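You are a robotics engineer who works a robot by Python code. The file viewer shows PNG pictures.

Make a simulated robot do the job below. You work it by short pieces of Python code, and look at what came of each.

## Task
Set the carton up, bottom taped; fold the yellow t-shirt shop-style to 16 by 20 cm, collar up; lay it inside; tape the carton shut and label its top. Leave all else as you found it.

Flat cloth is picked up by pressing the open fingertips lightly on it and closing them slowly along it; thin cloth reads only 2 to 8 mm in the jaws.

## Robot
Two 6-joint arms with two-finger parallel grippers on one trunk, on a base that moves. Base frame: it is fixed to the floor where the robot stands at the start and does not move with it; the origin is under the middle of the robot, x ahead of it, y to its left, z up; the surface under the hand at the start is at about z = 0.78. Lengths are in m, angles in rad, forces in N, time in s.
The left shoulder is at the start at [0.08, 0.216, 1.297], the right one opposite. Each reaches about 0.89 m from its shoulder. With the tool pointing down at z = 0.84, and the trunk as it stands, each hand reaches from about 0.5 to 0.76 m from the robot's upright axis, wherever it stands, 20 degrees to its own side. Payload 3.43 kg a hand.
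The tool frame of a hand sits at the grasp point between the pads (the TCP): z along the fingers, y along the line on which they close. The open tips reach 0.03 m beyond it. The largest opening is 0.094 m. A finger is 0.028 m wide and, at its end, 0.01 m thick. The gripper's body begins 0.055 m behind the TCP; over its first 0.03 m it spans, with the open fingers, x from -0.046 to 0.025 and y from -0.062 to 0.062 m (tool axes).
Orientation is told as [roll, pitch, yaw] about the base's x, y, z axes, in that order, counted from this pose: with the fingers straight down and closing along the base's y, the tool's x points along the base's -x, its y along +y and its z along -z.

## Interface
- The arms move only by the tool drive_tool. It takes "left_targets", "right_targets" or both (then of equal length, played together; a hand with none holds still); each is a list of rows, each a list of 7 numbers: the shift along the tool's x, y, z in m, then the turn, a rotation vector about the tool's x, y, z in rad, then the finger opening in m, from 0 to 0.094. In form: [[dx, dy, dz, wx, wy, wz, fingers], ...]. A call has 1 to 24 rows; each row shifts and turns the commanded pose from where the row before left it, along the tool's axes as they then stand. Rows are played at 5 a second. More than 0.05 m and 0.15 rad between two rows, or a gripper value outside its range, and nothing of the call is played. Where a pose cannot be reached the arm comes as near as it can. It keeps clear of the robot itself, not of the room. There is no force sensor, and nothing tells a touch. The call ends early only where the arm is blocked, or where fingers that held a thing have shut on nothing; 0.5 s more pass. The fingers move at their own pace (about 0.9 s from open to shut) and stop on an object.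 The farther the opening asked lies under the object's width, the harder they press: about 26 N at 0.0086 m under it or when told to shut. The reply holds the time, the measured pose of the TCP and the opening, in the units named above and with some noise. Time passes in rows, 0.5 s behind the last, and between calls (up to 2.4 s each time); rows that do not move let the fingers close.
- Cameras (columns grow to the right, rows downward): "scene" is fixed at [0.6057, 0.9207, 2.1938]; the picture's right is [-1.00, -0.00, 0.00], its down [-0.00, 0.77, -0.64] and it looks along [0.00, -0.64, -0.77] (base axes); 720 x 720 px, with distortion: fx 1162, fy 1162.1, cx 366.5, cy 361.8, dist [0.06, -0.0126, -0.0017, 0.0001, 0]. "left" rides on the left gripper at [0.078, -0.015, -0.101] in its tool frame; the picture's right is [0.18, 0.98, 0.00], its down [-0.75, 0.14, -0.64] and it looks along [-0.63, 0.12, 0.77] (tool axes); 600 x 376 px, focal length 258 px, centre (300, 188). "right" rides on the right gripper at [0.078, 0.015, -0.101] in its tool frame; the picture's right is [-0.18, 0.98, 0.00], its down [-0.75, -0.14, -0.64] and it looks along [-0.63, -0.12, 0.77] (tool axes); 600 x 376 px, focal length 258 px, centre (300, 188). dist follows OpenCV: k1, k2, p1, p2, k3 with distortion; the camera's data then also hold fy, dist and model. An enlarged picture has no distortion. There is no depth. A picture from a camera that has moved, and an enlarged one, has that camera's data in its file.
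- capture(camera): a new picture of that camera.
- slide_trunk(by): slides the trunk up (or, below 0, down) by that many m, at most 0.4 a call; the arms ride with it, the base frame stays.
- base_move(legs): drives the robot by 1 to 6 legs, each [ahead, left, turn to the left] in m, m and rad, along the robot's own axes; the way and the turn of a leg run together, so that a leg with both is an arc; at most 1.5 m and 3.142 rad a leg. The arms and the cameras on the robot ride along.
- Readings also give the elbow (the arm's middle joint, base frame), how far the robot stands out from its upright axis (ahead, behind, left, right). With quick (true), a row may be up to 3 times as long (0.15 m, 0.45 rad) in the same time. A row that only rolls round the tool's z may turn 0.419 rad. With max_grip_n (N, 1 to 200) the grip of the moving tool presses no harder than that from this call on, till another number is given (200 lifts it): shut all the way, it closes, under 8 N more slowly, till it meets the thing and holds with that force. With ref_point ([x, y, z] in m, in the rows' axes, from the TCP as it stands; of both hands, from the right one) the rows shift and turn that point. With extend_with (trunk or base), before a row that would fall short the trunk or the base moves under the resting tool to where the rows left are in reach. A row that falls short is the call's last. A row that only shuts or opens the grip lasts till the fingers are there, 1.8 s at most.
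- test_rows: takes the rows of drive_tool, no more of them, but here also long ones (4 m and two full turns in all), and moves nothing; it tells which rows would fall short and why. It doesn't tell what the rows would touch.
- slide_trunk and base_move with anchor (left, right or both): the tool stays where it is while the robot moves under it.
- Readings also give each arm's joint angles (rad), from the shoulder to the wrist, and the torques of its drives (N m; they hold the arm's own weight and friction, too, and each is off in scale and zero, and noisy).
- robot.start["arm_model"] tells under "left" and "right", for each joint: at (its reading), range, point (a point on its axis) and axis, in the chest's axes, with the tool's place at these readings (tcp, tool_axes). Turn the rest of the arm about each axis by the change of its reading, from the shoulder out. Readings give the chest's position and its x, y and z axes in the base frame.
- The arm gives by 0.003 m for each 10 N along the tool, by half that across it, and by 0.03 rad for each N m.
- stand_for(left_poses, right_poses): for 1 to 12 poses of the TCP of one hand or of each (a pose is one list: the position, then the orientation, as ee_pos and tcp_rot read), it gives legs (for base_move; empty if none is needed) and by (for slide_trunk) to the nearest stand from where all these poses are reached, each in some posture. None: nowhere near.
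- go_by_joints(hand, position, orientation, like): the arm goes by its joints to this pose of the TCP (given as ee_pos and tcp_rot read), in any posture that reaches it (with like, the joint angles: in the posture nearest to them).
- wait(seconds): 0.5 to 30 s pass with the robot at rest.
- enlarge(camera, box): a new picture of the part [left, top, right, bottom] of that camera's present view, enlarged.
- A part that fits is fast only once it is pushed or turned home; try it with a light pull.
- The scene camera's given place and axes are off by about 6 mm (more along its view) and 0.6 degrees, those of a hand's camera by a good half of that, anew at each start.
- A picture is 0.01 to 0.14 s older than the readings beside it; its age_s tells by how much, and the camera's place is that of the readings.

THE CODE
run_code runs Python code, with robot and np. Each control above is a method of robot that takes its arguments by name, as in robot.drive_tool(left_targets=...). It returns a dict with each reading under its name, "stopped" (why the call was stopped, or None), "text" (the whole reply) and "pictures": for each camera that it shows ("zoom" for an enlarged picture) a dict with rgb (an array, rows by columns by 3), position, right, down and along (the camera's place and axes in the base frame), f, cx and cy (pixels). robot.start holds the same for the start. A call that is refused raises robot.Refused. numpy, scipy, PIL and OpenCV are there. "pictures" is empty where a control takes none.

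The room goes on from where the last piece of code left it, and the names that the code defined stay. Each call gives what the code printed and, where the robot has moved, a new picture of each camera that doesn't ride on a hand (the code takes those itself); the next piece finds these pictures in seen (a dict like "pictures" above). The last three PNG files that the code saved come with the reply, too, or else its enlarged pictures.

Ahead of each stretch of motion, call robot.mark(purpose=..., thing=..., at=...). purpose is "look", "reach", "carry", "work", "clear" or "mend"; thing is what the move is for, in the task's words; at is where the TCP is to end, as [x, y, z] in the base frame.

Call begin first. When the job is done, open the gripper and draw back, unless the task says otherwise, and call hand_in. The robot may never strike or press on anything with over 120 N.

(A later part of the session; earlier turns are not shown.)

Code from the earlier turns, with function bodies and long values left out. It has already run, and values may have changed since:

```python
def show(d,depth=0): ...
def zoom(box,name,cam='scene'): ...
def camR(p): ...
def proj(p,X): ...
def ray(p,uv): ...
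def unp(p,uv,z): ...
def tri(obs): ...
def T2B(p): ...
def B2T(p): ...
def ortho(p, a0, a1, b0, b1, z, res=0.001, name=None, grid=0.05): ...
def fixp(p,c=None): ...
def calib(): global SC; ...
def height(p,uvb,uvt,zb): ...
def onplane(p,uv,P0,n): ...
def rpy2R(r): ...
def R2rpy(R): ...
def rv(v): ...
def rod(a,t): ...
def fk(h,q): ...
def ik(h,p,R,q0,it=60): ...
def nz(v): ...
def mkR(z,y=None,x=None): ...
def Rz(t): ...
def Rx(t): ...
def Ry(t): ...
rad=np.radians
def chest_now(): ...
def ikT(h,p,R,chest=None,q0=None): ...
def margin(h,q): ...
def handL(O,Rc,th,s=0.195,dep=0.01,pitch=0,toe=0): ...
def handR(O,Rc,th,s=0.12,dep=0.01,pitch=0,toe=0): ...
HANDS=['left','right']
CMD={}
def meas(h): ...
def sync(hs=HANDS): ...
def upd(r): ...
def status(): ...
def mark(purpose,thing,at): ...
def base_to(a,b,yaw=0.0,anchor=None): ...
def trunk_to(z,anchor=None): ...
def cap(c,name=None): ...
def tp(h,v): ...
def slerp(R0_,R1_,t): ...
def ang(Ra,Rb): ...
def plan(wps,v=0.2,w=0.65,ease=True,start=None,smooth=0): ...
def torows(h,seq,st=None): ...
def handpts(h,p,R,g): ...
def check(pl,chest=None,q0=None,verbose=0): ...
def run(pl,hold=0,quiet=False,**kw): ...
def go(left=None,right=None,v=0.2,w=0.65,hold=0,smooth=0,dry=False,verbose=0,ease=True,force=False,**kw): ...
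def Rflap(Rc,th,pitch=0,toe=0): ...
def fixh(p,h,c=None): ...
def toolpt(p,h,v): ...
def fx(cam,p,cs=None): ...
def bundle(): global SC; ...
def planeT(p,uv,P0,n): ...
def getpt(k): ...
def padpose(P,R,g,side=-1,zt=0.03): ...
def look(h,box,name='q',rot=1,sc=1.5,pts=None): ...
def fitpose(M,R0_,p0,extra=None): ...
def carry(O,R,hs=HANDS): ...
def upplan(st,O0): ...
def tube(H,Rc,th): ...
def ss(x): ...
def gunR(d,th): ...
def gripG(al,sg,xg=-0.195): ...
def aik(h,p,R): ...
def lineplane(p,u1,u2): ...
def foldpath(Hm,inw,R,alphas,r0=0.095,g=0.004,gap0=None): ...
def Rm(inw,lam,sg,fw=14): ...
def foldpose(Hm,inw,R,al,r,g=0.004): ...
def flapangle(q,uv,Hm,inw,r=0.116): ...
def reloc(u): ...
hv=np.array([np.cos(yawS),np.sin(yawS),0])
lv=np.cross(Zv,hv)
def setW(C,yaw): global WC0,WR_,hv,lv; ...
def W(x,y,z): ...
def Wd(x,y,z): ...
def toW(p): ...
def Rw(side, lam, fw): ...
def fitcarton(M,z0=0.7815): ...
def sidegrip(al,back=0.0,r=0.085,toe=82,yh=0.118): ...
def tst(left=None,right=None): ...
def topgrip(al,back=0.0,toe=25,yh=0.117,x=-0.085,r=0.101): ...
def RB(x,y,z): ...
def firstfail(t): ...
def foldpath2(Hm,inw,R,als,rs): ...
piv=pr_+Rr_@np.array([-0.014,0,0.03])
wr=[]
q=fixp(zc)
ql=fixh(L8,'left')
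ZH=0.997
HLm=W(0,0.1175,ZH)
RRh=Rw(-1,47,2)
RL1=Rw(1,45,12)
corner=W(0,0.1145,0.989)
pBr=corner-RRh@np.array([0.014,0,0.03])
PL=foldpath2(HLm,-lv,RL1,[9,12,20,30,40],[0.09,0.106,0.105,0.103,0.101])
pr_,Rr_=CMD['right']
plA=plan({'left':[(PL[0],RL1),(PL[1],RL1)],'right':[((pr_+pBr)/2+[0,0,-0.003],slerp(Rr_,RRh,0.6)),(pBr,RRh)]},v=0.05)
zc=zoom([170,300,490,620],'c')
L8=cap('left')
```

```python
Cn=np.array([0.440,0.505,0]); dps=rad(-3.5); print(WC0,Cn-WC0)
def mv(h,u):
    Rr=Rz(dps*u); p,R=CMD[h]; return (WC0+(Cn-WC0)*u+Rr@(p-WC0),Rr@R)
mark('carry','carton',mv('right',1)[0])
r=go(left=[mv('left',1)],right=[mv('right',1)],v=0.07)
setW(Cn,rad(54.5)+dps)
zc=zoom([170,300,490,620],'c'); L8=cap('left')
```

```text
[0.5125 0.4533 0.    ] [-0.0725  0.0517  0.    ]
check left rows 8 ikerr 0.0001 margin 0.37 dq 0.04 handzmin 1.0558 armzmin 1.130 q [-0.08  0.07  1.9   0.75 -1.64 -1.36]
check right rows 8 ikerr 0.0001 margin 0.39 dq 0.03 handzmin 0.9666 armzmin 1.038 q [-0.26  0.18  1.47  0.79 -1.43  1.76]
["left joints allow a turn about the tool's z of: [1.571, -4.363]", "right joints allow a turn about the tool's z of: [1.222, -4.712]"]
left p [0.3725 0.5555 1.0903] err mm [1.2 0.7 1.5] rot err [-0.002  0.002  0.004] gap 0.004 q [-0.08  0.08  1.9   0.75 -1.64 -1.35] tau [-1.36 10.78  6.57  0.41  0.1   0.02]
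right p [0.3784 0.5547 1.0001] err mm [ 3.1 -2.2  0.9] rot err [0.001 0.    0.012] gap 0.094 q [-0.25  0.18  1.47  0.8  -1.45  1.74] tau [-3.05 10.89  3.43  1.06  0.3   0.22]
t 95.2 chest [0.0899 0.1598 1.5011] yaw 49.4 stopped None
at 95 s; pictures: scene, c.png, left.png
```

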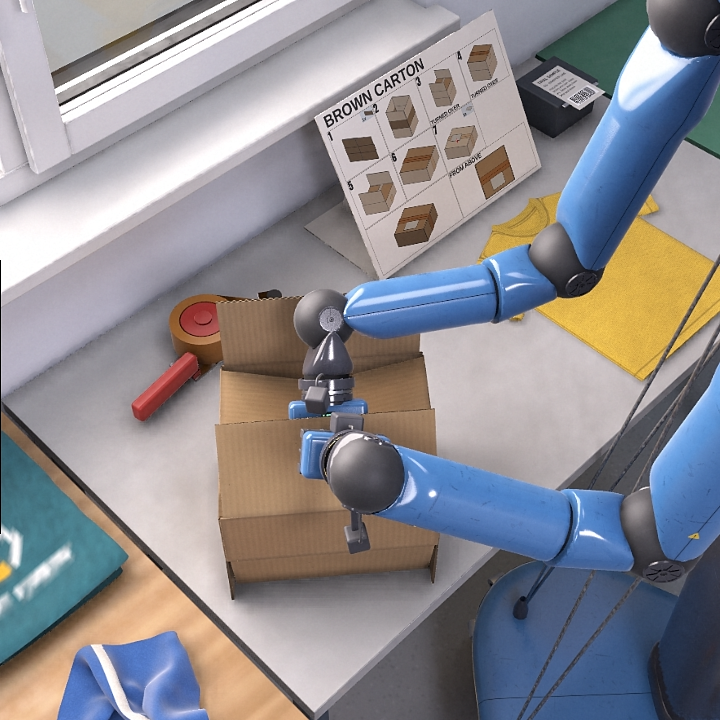

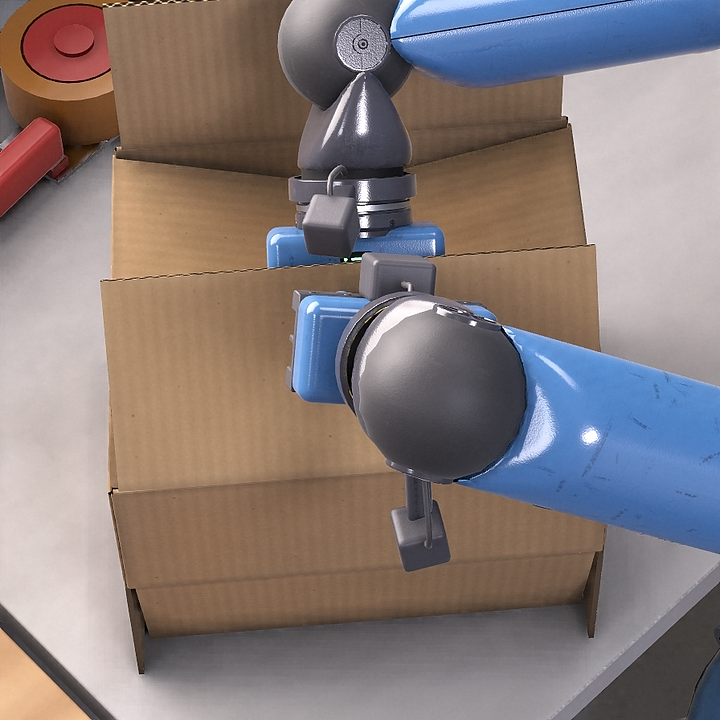

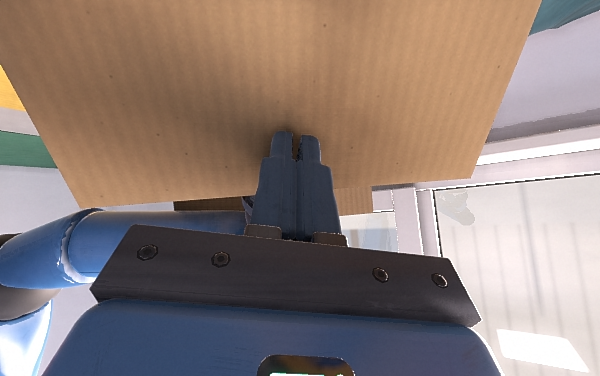

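```python
q=fixp(zc)
print('left hinge',toW(B2T(unp(q,[[113,492]],ZH))),'right hinge',toW(B2T(unp(q,[[116,152],[568,122]],ZH))),'W feet',toW(B2T(unp(q,[[140,673],[591,636]],0.7815))),'L foot',toW(B2T(unp(q,[[148,636],[583,604]],0.7815))))
pr_,Rr_=CMD['right']; zt=Rr_[:,2]
RR1=Rw(-1,35,14)
HRm=W(0,-0.118-0.022,ZH)
pOut=foldpath(HRm,lv,RR1,[rad(-12)],r0=0.10)[0]
wr=[(pr_-0.06*zt+[0,0,0.002],Rr_,0.094),(pr_-0.14*zt+[0,0,0.025],slerp(Rr_,Rw(-1,35,20),0.5),0.05),(W(0,-0.11,1.175),Rw(-1,35,22),0.01),(pOut+[0,0,0.055]-0.01*lv,Rw(-1,35,20),0.004),(pOut,RR1,0.004)]
pl=go(right=wr,v=[0.1,0.15,0.18,0.18,0.12],smooth=1,dry=True,verbose=2)
for x in pl['right']:
    H=toW(handpts('right',*x)); m=np.abs(H[:,1]+0.13)<0.025; print(np.round(H[m,2].min(),3) if m.any() else None,end=' ')
```

```text
left hinge [[0.1351 0.1168 0.997 ]] right hinge [[ 0.1355 -0.1223  0.997 ]
 [-0.1358 -0.1264  0.997 ]] W feet [[ 0.1395  0.1071  0.7815]
 [-0.1344  0.1016  0.7815]] L foot [[ 0.1347  0.0822  0.7815]
 [-0.1319  0.0792  0.7815]]
   right 0 [0.382 0.551 1.007] q [-0.24  0.17  1.5   0.79 -1.47  1.77] e0.000 elb [0.35 0.17 1.15] wr [0.5  0.45 1.15]
   right 2 [0.401 0.535 1.033] q [-0.18  0.16  1.6   0.8  -1.57  1.79] e0.000 elb [0.35 0.16 1.15] wr [0.51 0.44 1.17]
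   right 4 [0.424 0.514 1.07 ] q [-0.12  0.14  1.76  0.77 -1.67  1.81] e0.000 elb [0.35 0.15 1.15] wr [0.53 0.41 1.22]
   right 6 [0.452 0.491 1.114] q [-0.06  0.14  1.94  0.72 -1.79  1.81] e0.000 elb [0.36 0.15 1.15] wr [0.54 0.38 1.27]
   right 8 [0.495 0.459 1.152] q [ 0.05  0.14  2.07  0.69 -1.88  1.73] e0.000 elb [0.37 0.14 1.15] wr [0.56 0.34 1.31]
   right 10 [0.542 0.42  1.17 ] q [ 0.2   0.16  2.12  0.71 -1.96  1.62] e0.000 elb [0.38 0.14 1.15] wr [0.59 0.3  1.33]
   right 12 [0.585 0.381 1.159] q [ 0.35  0.19  2.05  0.75 -2.01  1.5 ] e0.006 elb [0.4  0.13 1.15] wr [0.64 0.26 1.32]
   right 14 [0.586 0.379 1.122] q [ 0.35  0.18  1.94  0.72 -2.01  1.47] e0.000 elb [0.39 0.13 1.15] wr [0.65 0.27 1.29]
   right 15 [0.584 0.38  1.109] q [ 0.34  0.17  1.9   0.71 -1.99  1.45] e0.000 elb [0.39 0.13 1.15] wr [0.65 0.28 1.27]
check right rows 16 ikerr 0.0063 margin 0.00 dq 0.10 handzmin 0.9748 armzmin 1.046 q [ 0.34  0.17  1.9   0.71 -1.99  1.45]
None None None None None 1.135 1.157 1.135 1.153 1.147 1.135 1.147 None None None None
at 95 s; pictures: none, as the robot has not moved
```

```python
RR1=Rw(-1,30,20)
pOut=foldpath(HRm,lv,RR1,[rad(-18)],r0=0.104)[0]
wr=[(pr_-0.06*zt+[0,0,0.002],Rr_,0.094),(pr_-0.14*zt+[0,0,0.025],slerp(Rr_,Rw(-1,35,24),0.5),0.05),(W(0,-0.11,1.175),Rw(-1,32,28),0.01),(pOut+[0,0,0.055]-0.004*lv,Rw(-1,30,28),0.004),(pOut,RR1,0.004)]
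mark('reach','carton right long flap',pOut)
r=go(right=wr,v=[0.1,0.15,0.18,0.18,0.12],smooth=1)
zc=zoom([170,300,490,620],'c'); L8=cap('left'); R8=cap('right')
```

```text
check right rows 16 ikerr 0.0000 margin 0.08 dq 0.10 handzmin 0.9748 armzmin 1.046 q [ 0.35  0.12  2.    0.63 -1.92  1.39]
["right joints allow a turn about the tool's z of: [1.571, -4.363]"]
left p [0.3721 0.556  1.089 ] err mm [0.7 1.1 0.2] rot err [-0.003  0.003  0.006] gap 0.004 q [-0.08  0.07  1.9   0.74 -1.64 -1.35] tau [-1.47 11.33  6.46  0.47  0.23  0.04]
right p [0.5905 0.3725 1.1095] err mm [ 0.6  0.5 -1. ] rot err [-0.001 -0.003 -0.   ] gap 0.0041 q [ 0.35  0.12  2.    0.63 -1.92  1.39] tau [-1.04 11.58  4.22  0.16  0.06 -0.14]
t 99.6 chest [0.0896 0.1611 1.5011] yaw 49.4 stopped None
at 100 s; pictures: scene, c.png, left.png, right.png
```

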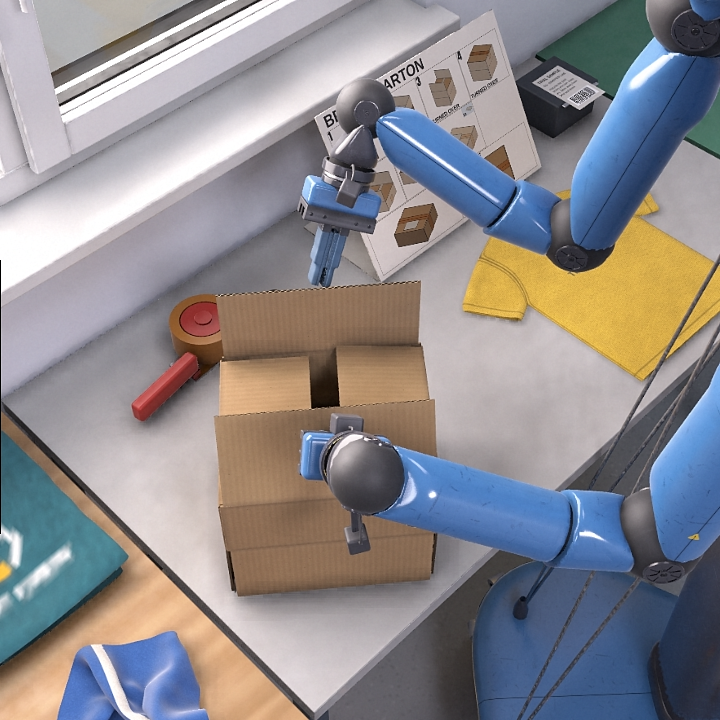

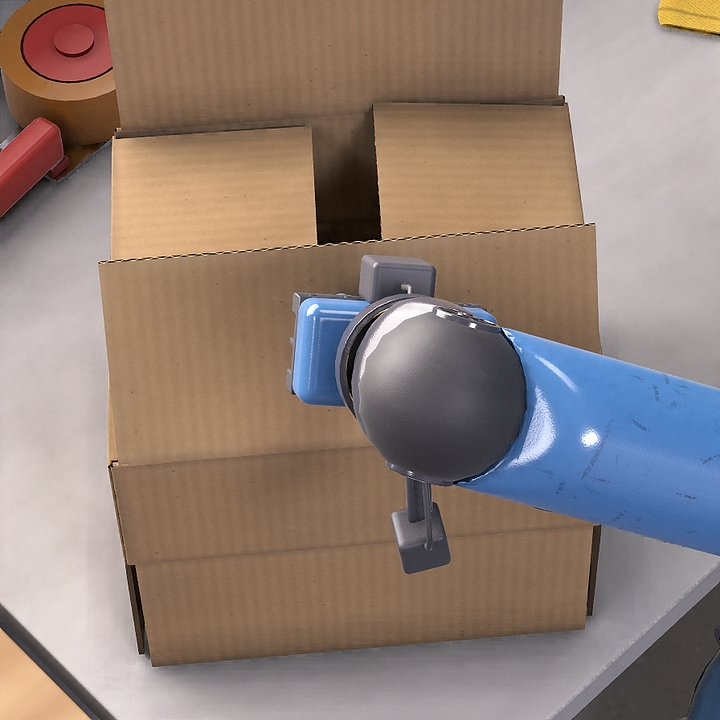

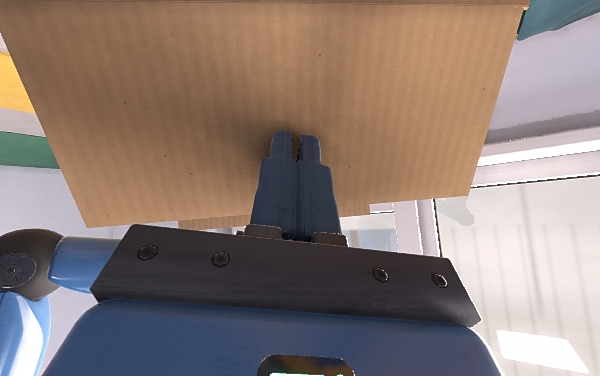

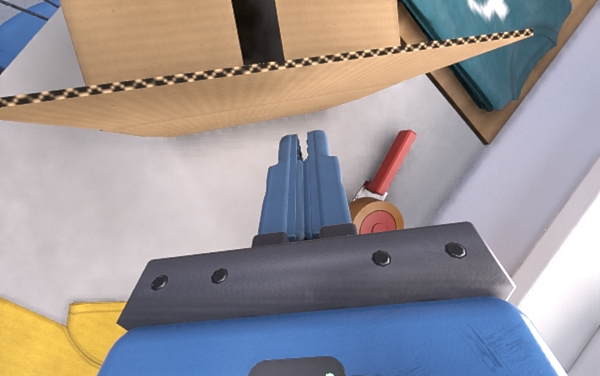

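```python
q=fixp(zc); ql=fixh(L8,'left')
K=B2T(unp(q,[[113,465],[116,133],[565,101]],ZH)); print(toW(K))
for nm,a,b in [('hinge far',[113,465],[528,8]),('flap top far',[99,262],[467,196]),('flap top near',[595,224],[87,228])]:
    X,e=tri([(q,a),(ql,b)]); print(nm,toW(B2T(X)),np.round(e,4))
print('feet',toW(B2T(unp(q,[[153,665],[584,628]],0.7815))))
dseam=nz(K[1]-K[2]); setW((K[0]+K[2])/2,np.arctan2(dseam[1],dseam[0])); print(WC0,np.degrees(np.arctan2(hv[1],hv[0])),toW(K))
for h in HANDS: print(h,'tip',toW(meas(h)[0]+0.03*meas(h)[1][:,2]))
```

```text
[[ 0.1352  0.0996  0.997 ]
 [ 0.1356 -0.1372  0.997 ]
 [-0.1358 -0.1433  0.997 ]]
hinge far [0.1349 0.0995 0.9982] [0.0007 0.0007]
flap top far [0.1334 0.0402 1.0999] [0.0001 0.0001]
flap top near [-0.1286  0.0343  1.1023] [0.0014 0.0014]
feet [[ 0.1317  0.1023  0.7815]
 [-0.1307  0.0958  0.7815]]
[0.4568 0.491  0.    ] 52.27825903201953 [[ 0.1382  0.1184  0.997 ]
 [ 0.1332 -0.1184  0.997 ]
 [-0.1382 -0.1184  0.997 ]]
left tip [0.0035 0.0857 1.068 ]
right tip [-0.0026 -0.1642  1.0847]
at 100 s; pictures: none, as the robot has not moved
```

```python
HLm=W(0.002,0.1184,0.998); HRm=W(0.002,-0.1184,0.998)
aL=[30,30,30,34,45,55,65,75,83,90]; aR=[-4,8,20,32,45,55,65,75,83,90]
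PL=foldpath(HLm,-lv,RL1,rad(np.array(aL)),r0=0.098); PR=foldpath(HRm,lv,RR1,rad(np.array(aR)),r0=0.102)
print(toW(PL[0]),toW(CMD['left'][0]))
mark('work','carton long flaps',PR[-1])
r=go(left=[(p,RL1) for p in PL],right=[(p,RR1) for p in PR],v=0.06,hold=1)
zc=zoom([170,300,490,620],'c'); L8=cap('left'); R8=cap('right')
```

```text
[-0.0033  0.1019  1.0971] [-0.0018  0.1066  1.0888]
check left rows 16 ikerr 0.0001 margin 0.38 dq 0.03 handzmin 0.9991 armzmin 1.073 q [-0.22  0.04  1.76  0.68 -1.38 -1.33]
check right rows 16 ikerr 0.0001 margin 0.09 dq 0.03 handzmin 0.9988 armzmin 1.091 q [ 0.   -0.01  1.9   0.51 -1.56  1.53]
STOPPED stopped in row 9 (left hand): the arm was blocked; the commanded pose is now the measured one
left p [0.3609 0.5692 1.1071] err mm [-47.2  44.6  75. ] rot err [0.017 0.001 0.014] gap 0.0038 q [-0.05  0.06  1.98  0.72 -1.66 -1.3 ] tau [-7.41 11.14  5.89  1.92  0.4   0.02]
right p [0.5588 0.407  1.1113] err mm [ 64.7 -46.   77.3] rot err [-0.035 -0.055 -0.039] gap 0.004 q [ 0.19  0.08  2.07  0.51 -1.85  1.51] tau [-4.38  8.95  4.07  1.98 -0.11 -0.11]
t 101.7 chest [0.0916 0.1625 1.5007] yaw 49.4 stopped stopped in row 9 (left hand): the arm was blocked; the commanded pose is now the measured one
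at 102 s; pictures: scene, c.png, left.png, right.png
```

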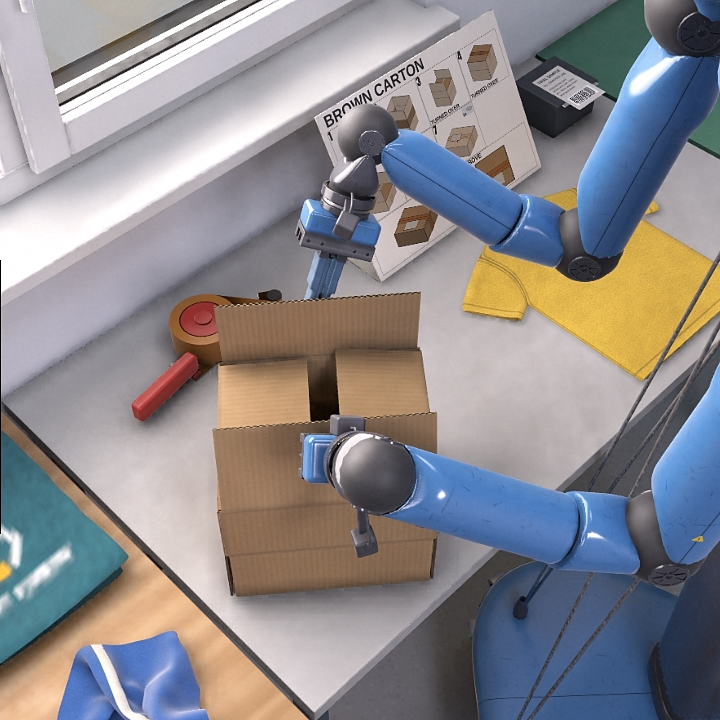

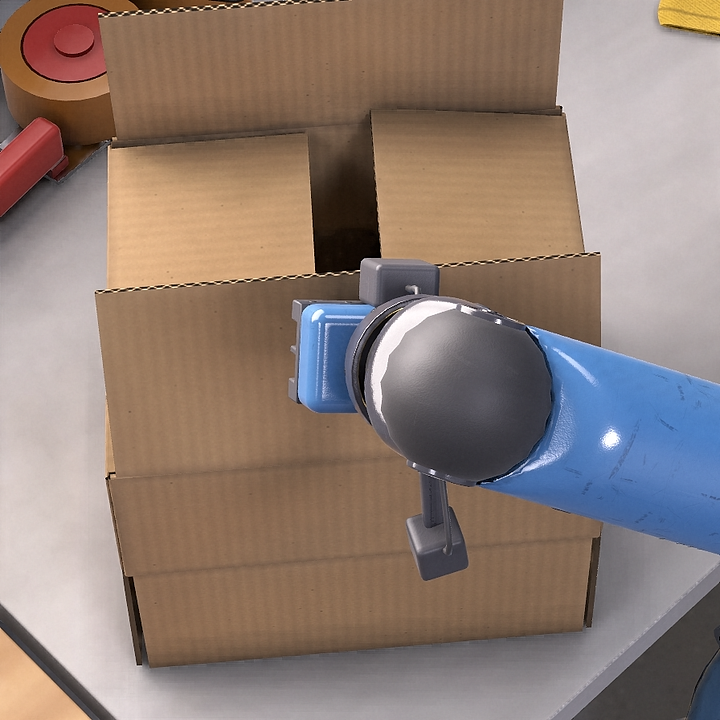

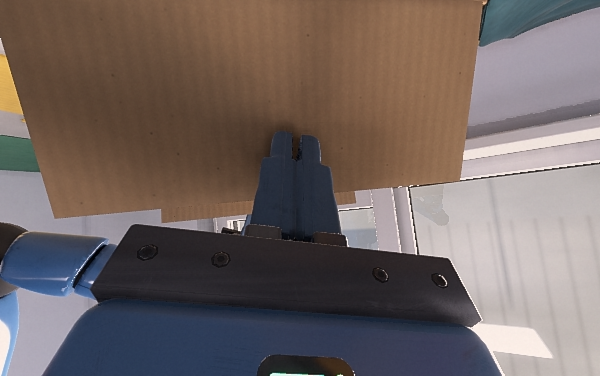

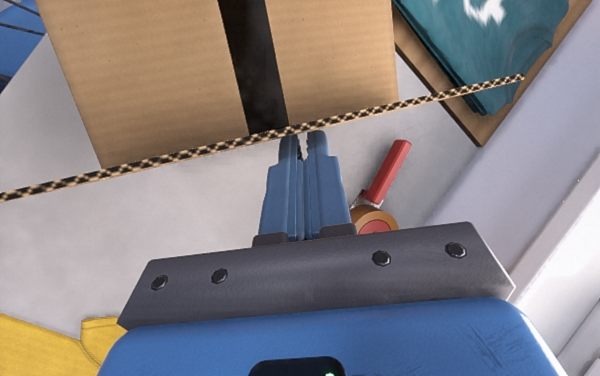

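```python
q=fixp(zc); ql=fixh(L8,'left'); qr=fixh(R8,'right')
K=B2T(unp(q,[[109,478],[110,143],[562,109]],ZH)); print(toW(K))
for nm,a,b in [('flap top far',[95,292],[460,180]),('flap top near',[600,253],[55,218])]:
    X,e=tri([(q,a),(ql,b)]); print(nm,toW(B2T(X)),np.round(e,4))
X,e=tri([(q,[99,14]),(qr,[523,77])]); print('right flap far top',toW(B2T(X)),e)
print('feet',toW(B2T(unp(q,[[148,666],[584,628]],0.7815))))
print('near minor corner',toW(planeT(q,[[371,110]],W(0,-0.109,0),lv)),'far minor',toW(planeT(q,[[307,132]],W(0,-0.107,0),lv)))
for h in HANDS: print(h,'tip',toW(meas(h)[0]+0.03*meas(h)[1][:,2]))
zd=zoom([290,330,440,440],'d')
```

```text
[[ 0.1404  0.1265  0.997 ]
 [ 0.1369 -0.1108  0.997 ]
 [-0.1356 -0.1122  0.997 ]]
flap top far [0.1368 0.0852 1.1078] [0.0006 0.0006]
flap top near [-0.1258  0.0848  1.1105] [0.0014 0.0014]
right flap far top [ 0.1314 -0.1037  1.1165] [np.float64(0.000504533738450246), np.float64(0.0005045337384503405)]
feet [[ 0.1377  0.1216  0.7815]
 [-0.1278  0.1205  0.7815]]
near minor corner [[-0.0198 -0.109   1.0123]] far minor [[ 0.0191 -0.107   0.9986]]
left tip [0.009  0.1032 1.086 ]
right tip [ 0.0059 -0.12    1.0857]
at 102 s; pictures: d.png
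```

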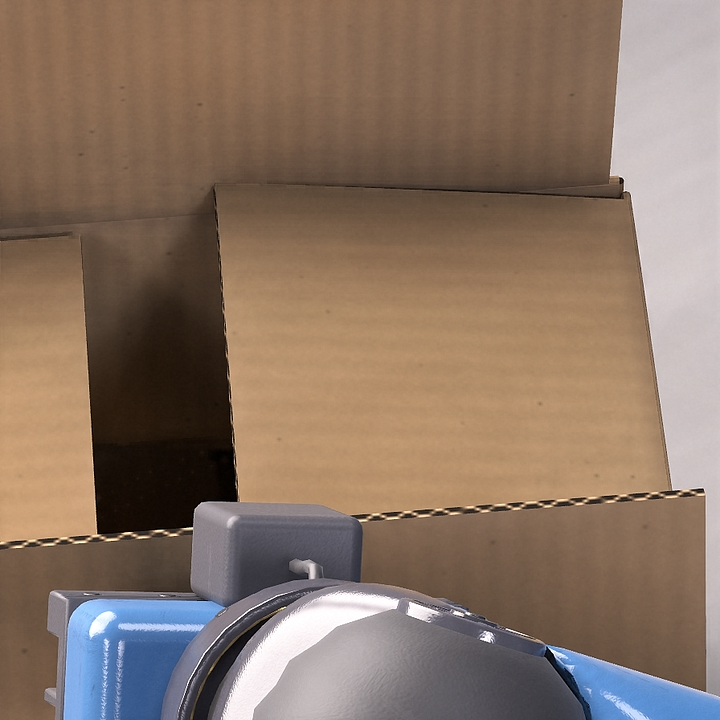

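```python
setW(W(0.002,0.007,0),np.arctan2(hv[1],hv[0])+rad(0.25))
RRb=Rw(-1,40,20)
Cs=np.array([[x,y,0.03] for x in(-0.014,0.014) for y in(-0.01,0.01)])@RRb.T
k=int(np.argmax(Cs@lv))
pB=W(0.0,-0.1205,0.975)-Cs[k]
pr_,Rr_=CMD['right']
mark('mend','carton right wall',pB)
r=go(right=[(pr_-0.022*lv-[0,0,0.02],slerp(Rr_,RRb,0.4)),(pB-0.014*lv+[0,0,0.02],RRb),(pB,RRb)],v=[0.08,0.12,0.04],smooth=0)
HLm=W(0.0,0.1184,0.998)
PL=foldpath(HLm,-lv,RL1,rad(np.array([22,27])),r0=0.102)
mark('work','carton left long flap',PL[-1])
r=go(left=[(p,RL1) for p in PL],v=0.03)
zc=zoom([170,300,490,620],'c'); L8=cap('left')
```

```text
check right rows 10 ikerr 0.0001 margin 0.16 dq 0.10 handzmin 0.9580 armzmin 1.038 q [ 0.31  0.1   1.59  0.74 -1.63  1.15]
["right joints allow a turn about the tool's z of: [1.745, -4.014]"]
left p [0.3597 0.5673 1.1078] err mm [-1.2 -1.9  0.7] rot err [-0.001 -0.002 -0.001] gap 0.004 q [-0.05  0.06  1.98  0.72 -1.66 -1.3 ] tau [-4.9  11.51  5.94  1.6   0.44  0.05]
right p [0.5717 0.4091 0.9927] err mm [-2.5  0.1  0.3] rot err [0.006 0.002 0.003] gap 0.0041 q [ 0.31  0.1   1.58  0.75 -1.62  1.15] tau [-4.53  8.45  4.39  1.56 -0.62 -0.17]
t 103.9 chest [0.0897 0.1609 1.5011] yaw 49.4 stopped None
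check left rows 4 ikerr 0.0000 margin 0.35 dq 0.01 handzmin 1.0700 armzmin 1.144 q [-0.08  0.05  1.97  0.73 -1.64 -1.29]
["left joints allow a turn about the tool's z of: [1.571, -4.189]"]
left p [0.3638 0.5552 1.1053] err mm [-2.5 -1.2  2.3] rot err [ 0.001 -0.002  0.002] gap 0.0038 q [-0.08  0.05  1.98  0.73 -1.64 -1.29] tau [-8.33  8.97  4.72  1.78  0.38  0.03]
right p [0.5725 0.4083 0.993 ] err mm [-1.7 -0.7  0.6] rot err [ 0.005 -0.002  0.002] gap 0.0041 q [ 0.31  0.1   1.59  0.74 -1.62  1.15] tau [-5.44  8.85  4.35  2.12 -1.03 -0.2 ]
t 105.0 chest [0.0893 0.1608 1.5011] yaw 49.4 stopped None
at 105 s; pictures: scene, c.png, left.png
```

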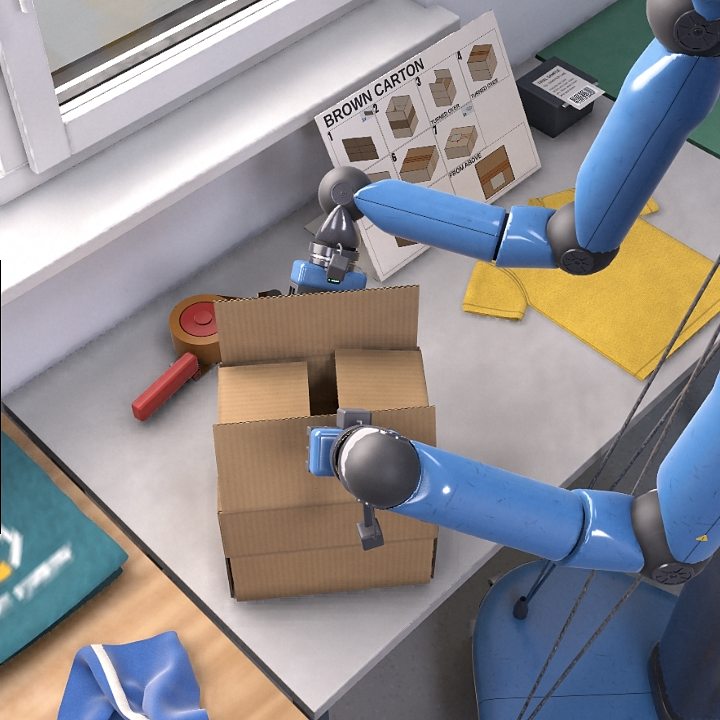

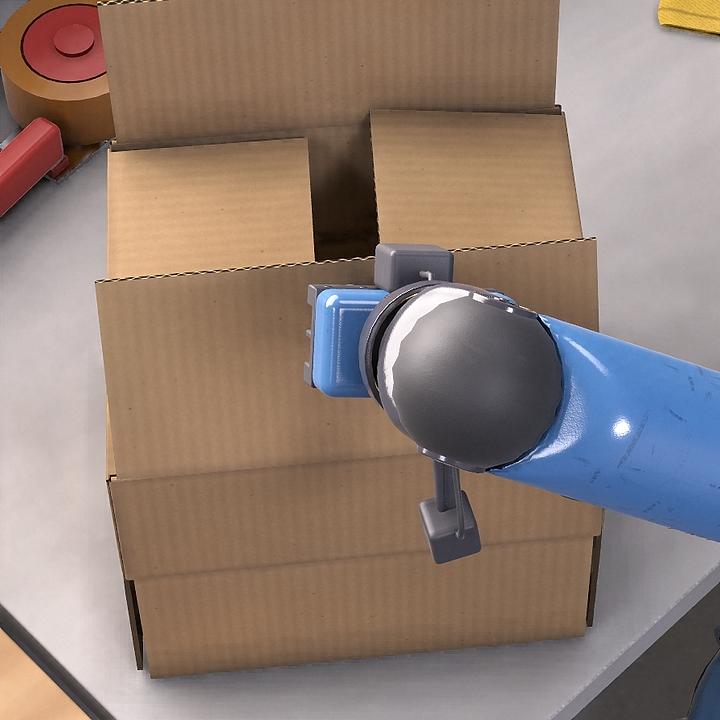

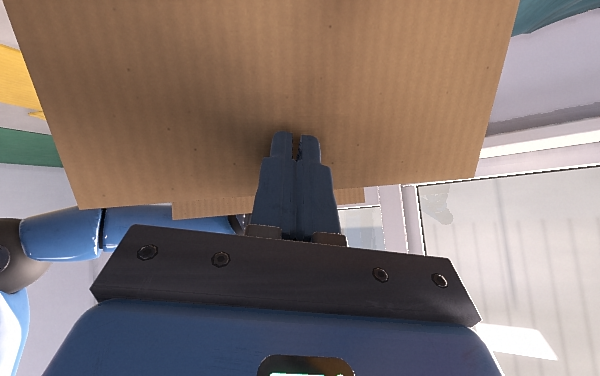

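```python
PL=foldpath(HLm,-lv,RL1,rad(np.array([30,34])),r0=0.101)
r=go(left=[(p,RL1) for p in PL],v=0.03)
zc=zoom([170,300,490,620],'c')
```

```text
check left rows 4 ikerr 0.0001 margin 0.37 dq 0.02 handzmin 1.0630 armzmin 1.137 q [-0.11  0.05  1.94  0.72 -1.6  -1.29]
["left joints allow a turn about the tool's z of: [1.571, -4.189]"]
left p [0.3729 0.5476 1.0966] err mm [-1.5 -2.6  0.5] rot err [-0.003 -0.001 -0.001] gap 0.0041 q [-0.11  0.05  1.96  0.72 -1.61 -1.28] tau [-2.17 12.85  7.45  1.25  0.5   0.12]
right p [0.5714 0.4089 0.993 ] err mm [-2.8 -0.2  0.6] rot err [0.005 0.004 0.003] gap 0.0041 q [ 0.31  0.1   1.58  0.75 -1.63  1.15] tau [-1.89 10.4   4.32  1.02 -0.4  -0.1 ]
t 106.2 chest [0.0894 0.1606 1.5008] yaw 49.4 stopped None
at 106 s; pictures: scene, c.png
```

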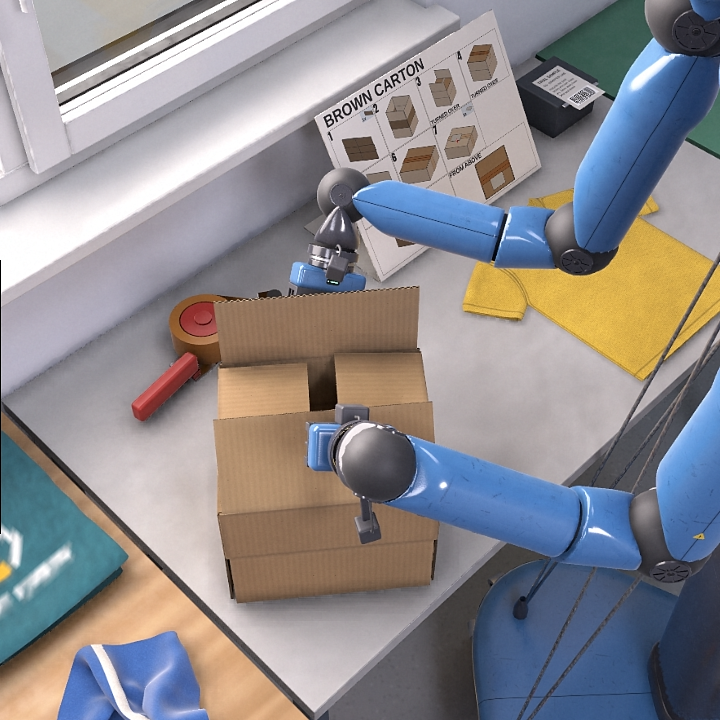

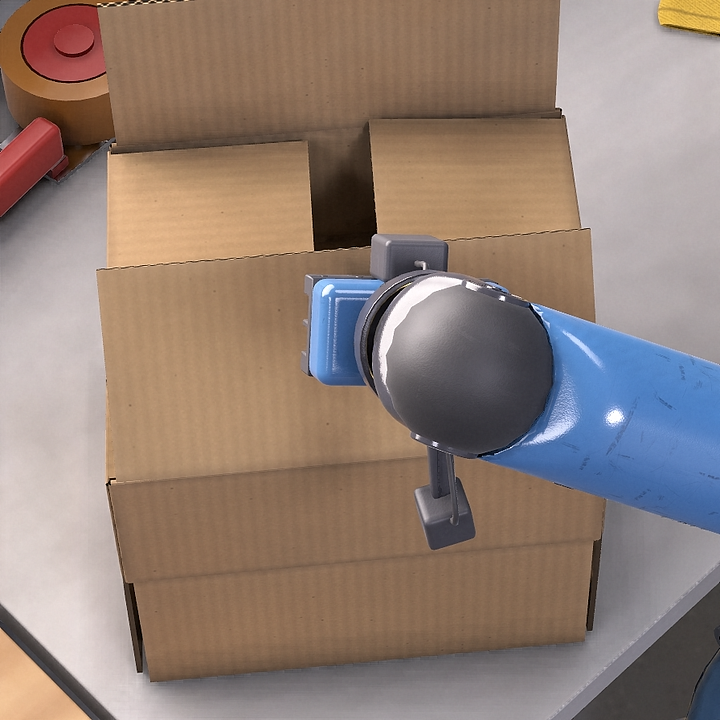

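```python
HLm=W(0.0,0.121,0.998)
PL=foldpath(HLm,-lv,RL1,rad(np.array([42,50,60,70,80,89])),r0=0.102)
mark('work','carton left long flap',PL[-1])
r=go(left=[(p,RL1) for p in PL],v=0.06)
zc=zoom([170,300,490,620],'c'); L8=cap('left')
```

```text
check left rows 8 ikerr 0.0001 margin 0.42 dq 0.03 handzmin 1.0004 armzmin 1.074 q [-0.2   0.04  1.76  0.69 -1.39 -1.34]
["left joints allow a turn about the tool's z of: [1.571, -4.189]"]
left p [0.4039 0.5247 1.0348] err mm [ 0.5 -3.3  1.4] rot err [0.001 0.    0.   ] gap 0.004 q [-0.21  0.03  1.78  0.69 -1.39 -1.34] tau [-3.5  10.98  6.11  0.93  0.33  0.07]
right p [0.5706 0.4098 0.9921] err mm [-3.6  0.7 -0.3] rot err [0.007 0.009 0.005] gap 0.0041 q [ 0.31  0.1   1.58  0.75 -1.62  1.15] tau [-2.78  9.72  4.67  1.11 -0.42 -0.15]
t 108.2 chest [0.0898 0.1606 1.5011] yaw 49.4 stopped None
at 108 s; pictures: scene, c.png, left.png
```

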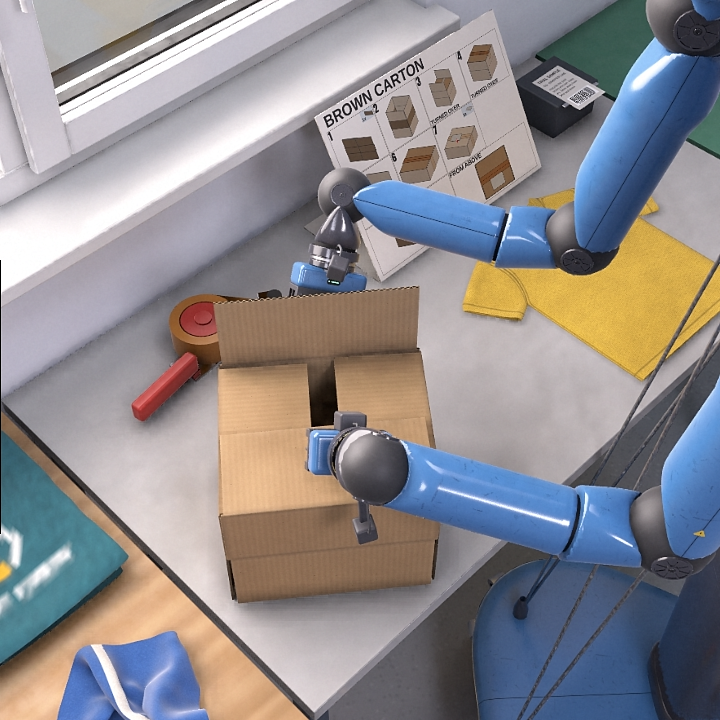

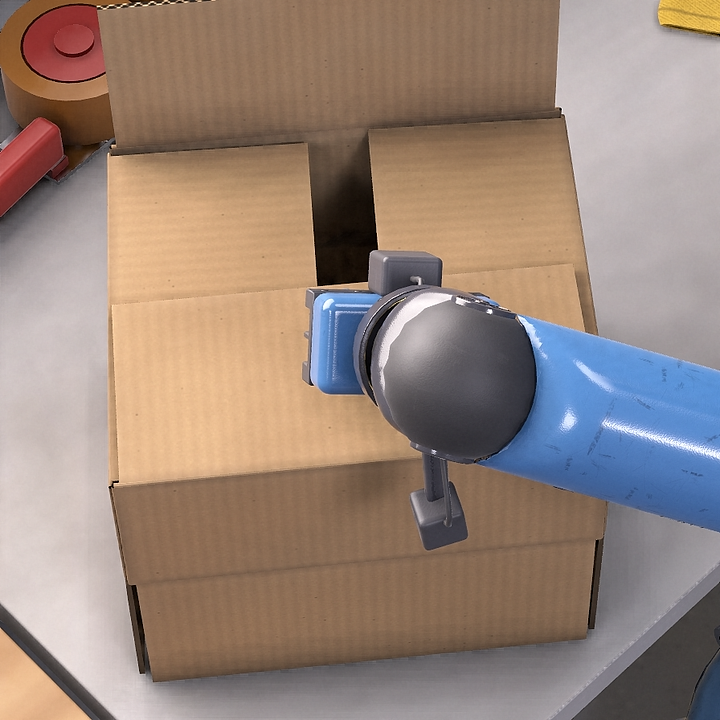

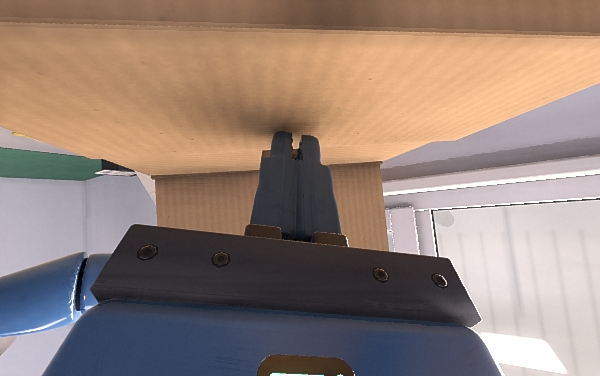

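```python
q=fixp(zc)
K=B2T(unp(q,[[112,486],[111,150],[562,114]],ZH)); print(toW(K))
print('left flap edge',toW(B2T(unp(q,[[112,305],[573,264]],0.9995))))
HRm=W(0.0,toW(K)[1:,1].mean(),0.998)
aR=[-10,0,10,20,30]
PR=foldpath(HRm,lv,RR1,rad(np.array(aR)),r0=0.106)
pl_,Rl_=CMD['left']; pr_,Rr_=CMD['right']
pp=pl_-[0,0,0.003]
mark('reach','carton right long flap',PR[0])
r=go(left=[(pp,Rl_),(pp,Rl_)],right=[(pr_-0.02*lv+[0,0,0.04],slerp(Rr_,RR1,0.3)),(PR[0],RR1)],v=0.12,smooth=1)
mark('work','carton right long flap',PR[-1])
r=go(right=[(p,RR1) for p in PR[1:]],v=0.05)
zc=zoom([170,300,490,620],'c')
```

```text
[[ 0.1374  0.1242  0.997 ]
 [ 0.1339 -0.1129  0.997 ]
 [-0.1376 -0.1146  0.997 ]]
left flap edge [[ 0.1351  0.0045  0.9995]
 [-0.1289  0.0011  0.9995]]
check left rows 7 ikerr 0.0000 margin 0.62 dq 0.01 handzmin 0.9974 armzmin 1.071 q [-0.2   0.04  1.75  0.69 -1.39 -1.35]
check right rows 7 ikerr 0.0000 margin 0.10 dq 0.08 handzmin 0.9702 armzmin 1.051 q [ 0.28  0.12  2.03  0.61 -1.9   1.45]
["left joints allow a turn about the tool's z of: [1.571, -4.363]", "right joints allow a turn about the tool's z of: [1.396, -4.363]"]
left p [0.4045 0.524  1.0326] err mm [ 1.  -4.   2.2] rot err [-0.003 -0.006 -0.   ] gap 0.0038 q [-0.21  0.03  1.77  0.69 -1.38 -1.34] tau [-0.21  8.71  5.29 -0.06  0.02  0.01]
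right p [0.5692 0.3923 1.1165] err mm [-4.4  0.1 -0.7] rot err [0.014 0.012 0.005] gap 0.0041 q [ 0.28  0.11  2.03  0.63 -1.9   1.45] tau [-0.33 11.29  4.37  0.28  0.07 -0.25]
t 110.1 chest [0.0894 0.1606 1.5011] yaw 49.4 stopped None
check right rows 8 ikerr 0.0001 margin 0.11 dq 0.03 handzmin 1.0714 armzmin 1.097 q [ 0.09  0.06  2.06  0.55 -1.8   1.57]
["right joints allow a turn about the tool's z of: [1.396, -4.538]"]
left p [0.4038 0.5245 1.0316] err mm [ 0.4 -3.5  1.2] rot err [-0.    -0.001  0.   ] gap 0.0038 q [-0.21  0.03  1.77  0.69 -1.38 -1.34] tau [-2.69 10.41  6.5   0.67  0.22  0.09]
right p [0.5169 0.4323 1.108 ] err mm [-3.  -1.1  1.4] rot err [0.013 0.01  0.005] gap 0.004 q [ 0.1   0.06  2.06  0.57 -1.8   1.58] tau [-3.02  8.54  3.79  0.7   0.04 -0.04]
t 112.2 chest [0.0899 0.1604 1.5011] yaw 49.4 stopped None
at 112 s; pictures: scene, c.png
```

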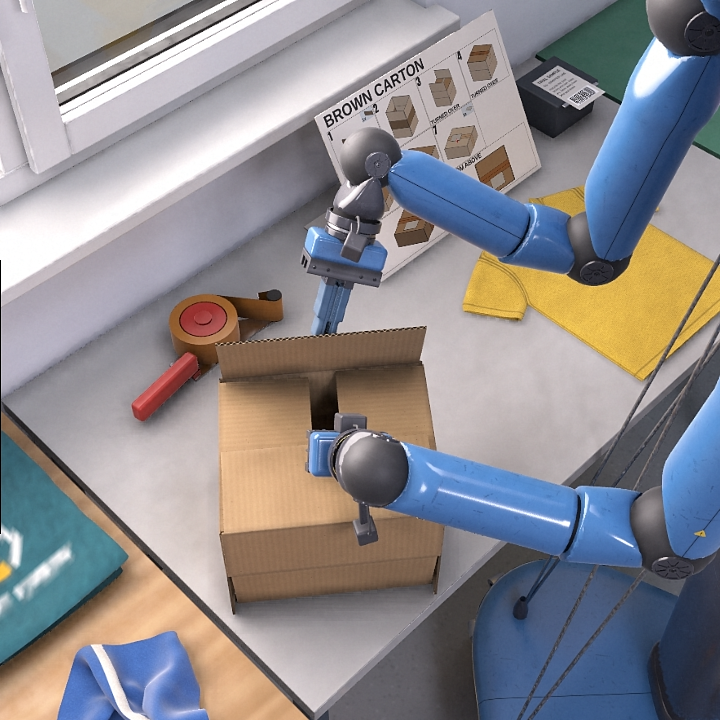

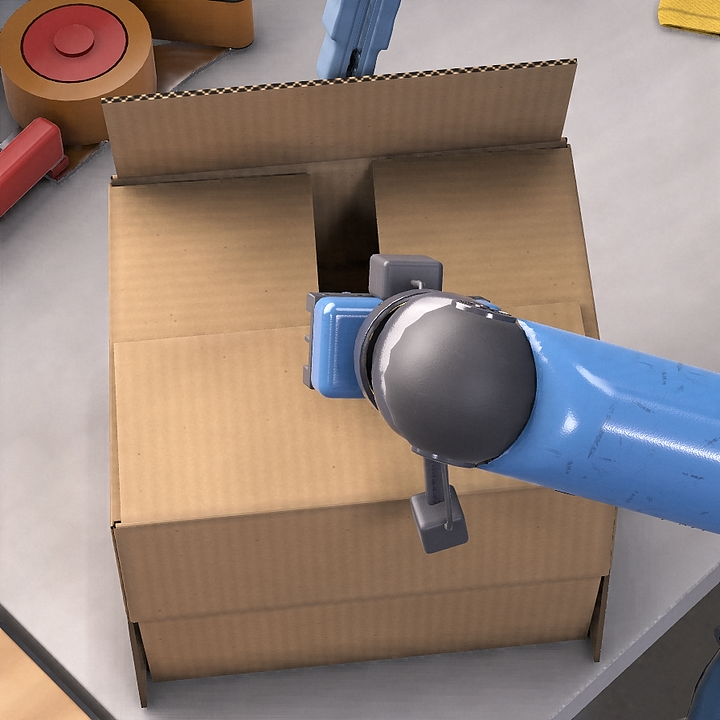

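```python
q=fixp(zc)
K=B2T(unp(q,[[115,526],[112,181],[567,143]],0.9955)); print(toW(K))
print('left flap edge',toW(B2T(unp(q,[[113,343],[580,302]],0.997))),'left tip',toW(meas('left')[0]+0.03*meas('left')[1][:,2]))
HRm=W(0.0,toW(K)[1:,1].mean(),0.9975)
pl_,Rl_=CMD['left']
r=go(left=[(pl_-[0,0,0.006]+0.002*lv,Rl_)],v=0.03)
PR=foldpath(HRm,lv,RR1,rad(np.array([20,30,40])),r0=0.106)
r=go(right=[(p,RR1) for p in PR],v=0.04)
zc=zoom([170,300,490,620],'c')
```

```text
[[ 0.1364  0.1485  0.9955]
 [ 0.1339 -0.0901  0.9955]
 [-0.1378 -0.0928  0.9955]]
left flap edge [[ 0.1352  0.0293  0.997 ]
 [-0.1297  0.0266  0.997 ]] left tip [-0.0026  0.0346  1.0106]
check left rows 2 ikerr 0.0001 margin 0.63 dq 0.02 handzmin 0.9914 armzmin 1.065 q [-0.2   0.03  1.74  0.7  -1.38 -1.37]
["left joints allow a turn about the tool's z of: [1.571, -4.363]"]
left p [0.4027 0.5254 1.0301] err mm [ 0.9 -3.9  5.7] rot err [-0.001 -0.011 -0.   ] gap 0.0038 q [-0.21  0.03  1.76  0.7  -1.38 -1.36] tau [-0.36  5.49  3.38 -0.7  -0.13 -0.01]
right p [0.5155 0.4321 1.1079] err mm [-4.4 -1.3  1.3] rot err [0.013 0.01  0.005] gap 0.0041 q [ 0.1   0.05  2.06  0.57 -1.8   1.58] tau [-2.15  8.94  3.81  0.61  0.07 -0.13]
t 112.9 chest [0.0889 0.1593 1.5012] yaw 49.4 stopped None
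check right rows 8 ikerr 0.0001 margin 0.19 dq 0.02 handzmin 1.0664 armzmin 1.096 q [-0.02  0.05  2.05  0.51 -1.73  1.66]
["right joints allow a turn about the tool's z of: [1.222, -4.538]"]
left p [0.4034 0.5254 1.0299] err mm [ 1.6 -3.8  5.5] rot err [-0.002 -0.013 -0.002] gap 0.0036 q [-0.21  0.03  1.76  0.7  -1.37 -1.36] tau [-0.56  5.65  3.17 -0.89 -0.21  0.01]
right p [0.4832 0.4572 1.1041] err mm [-4.2 -1.1  2.5] rot err [0.009 0.015 0.006] gap 0.004 q [-0.02  0.04  2.07  0.52 -1.74  1.66] tau [-2.02  8.9   3.46  0.46  0.08 -0.2 ]
t 115.0 chest [0.0894 0.1594 1.5011] yaw 49.4 stopped None
at 115 s; pictures: scene, c.png
```

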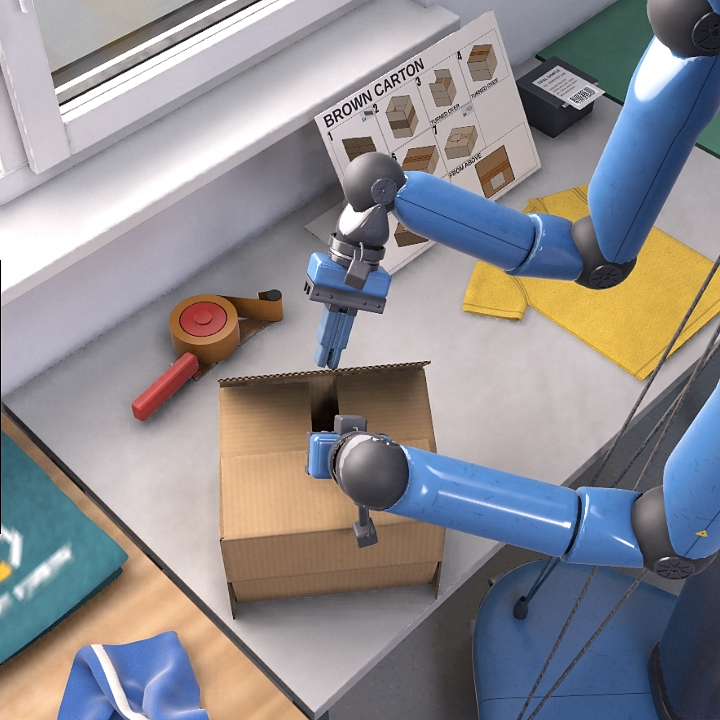

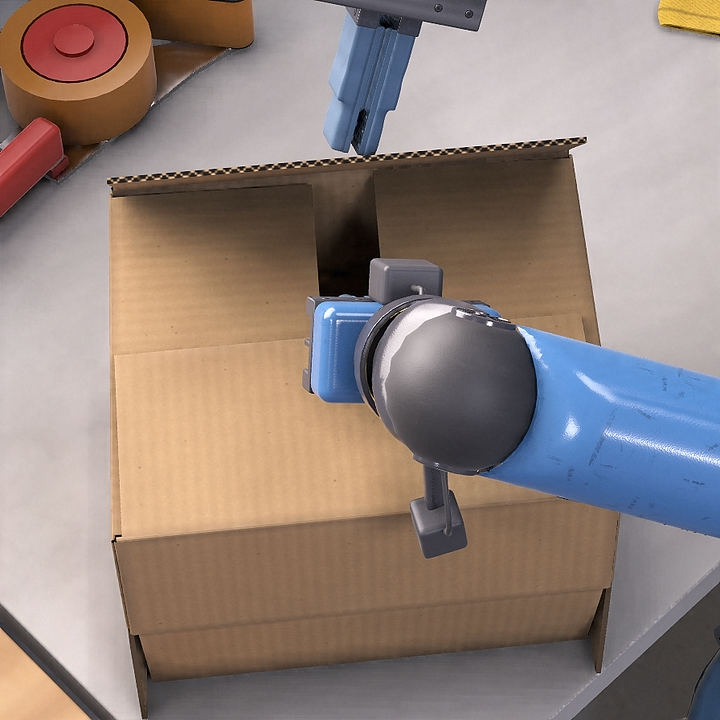

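```python
import inspect
status()
pz=zoom([170,300,490,620],'c')
```

```text
left p [0.4034 0.5254 1.0299] err mm [ 1.6 -3.8  5.5] rot err [-0.002 -0.013 -0.002] gap 0.0036 q [-0.21  0.03  1.76  0.7  -1.37 -1.36] tau [-0.56  5.65  3.17 -0.89 -0.21  0.01]
right p [0.4832 0.4572 1.1041] err mm [-4.2 -1.1  2.5] rot err [0.009 0.015 0.006] gap 0.004 q [-0.02  0.04  2.07  0.52 -1.74  1.66] tau [-2.02  8.9   3.46  0.46  0.08 -0.2 ]
t 115.0 chest [0.0894 0.1594 1.5011] yaw 49.4 stopped None
at 115 s; pictures: c.png
```

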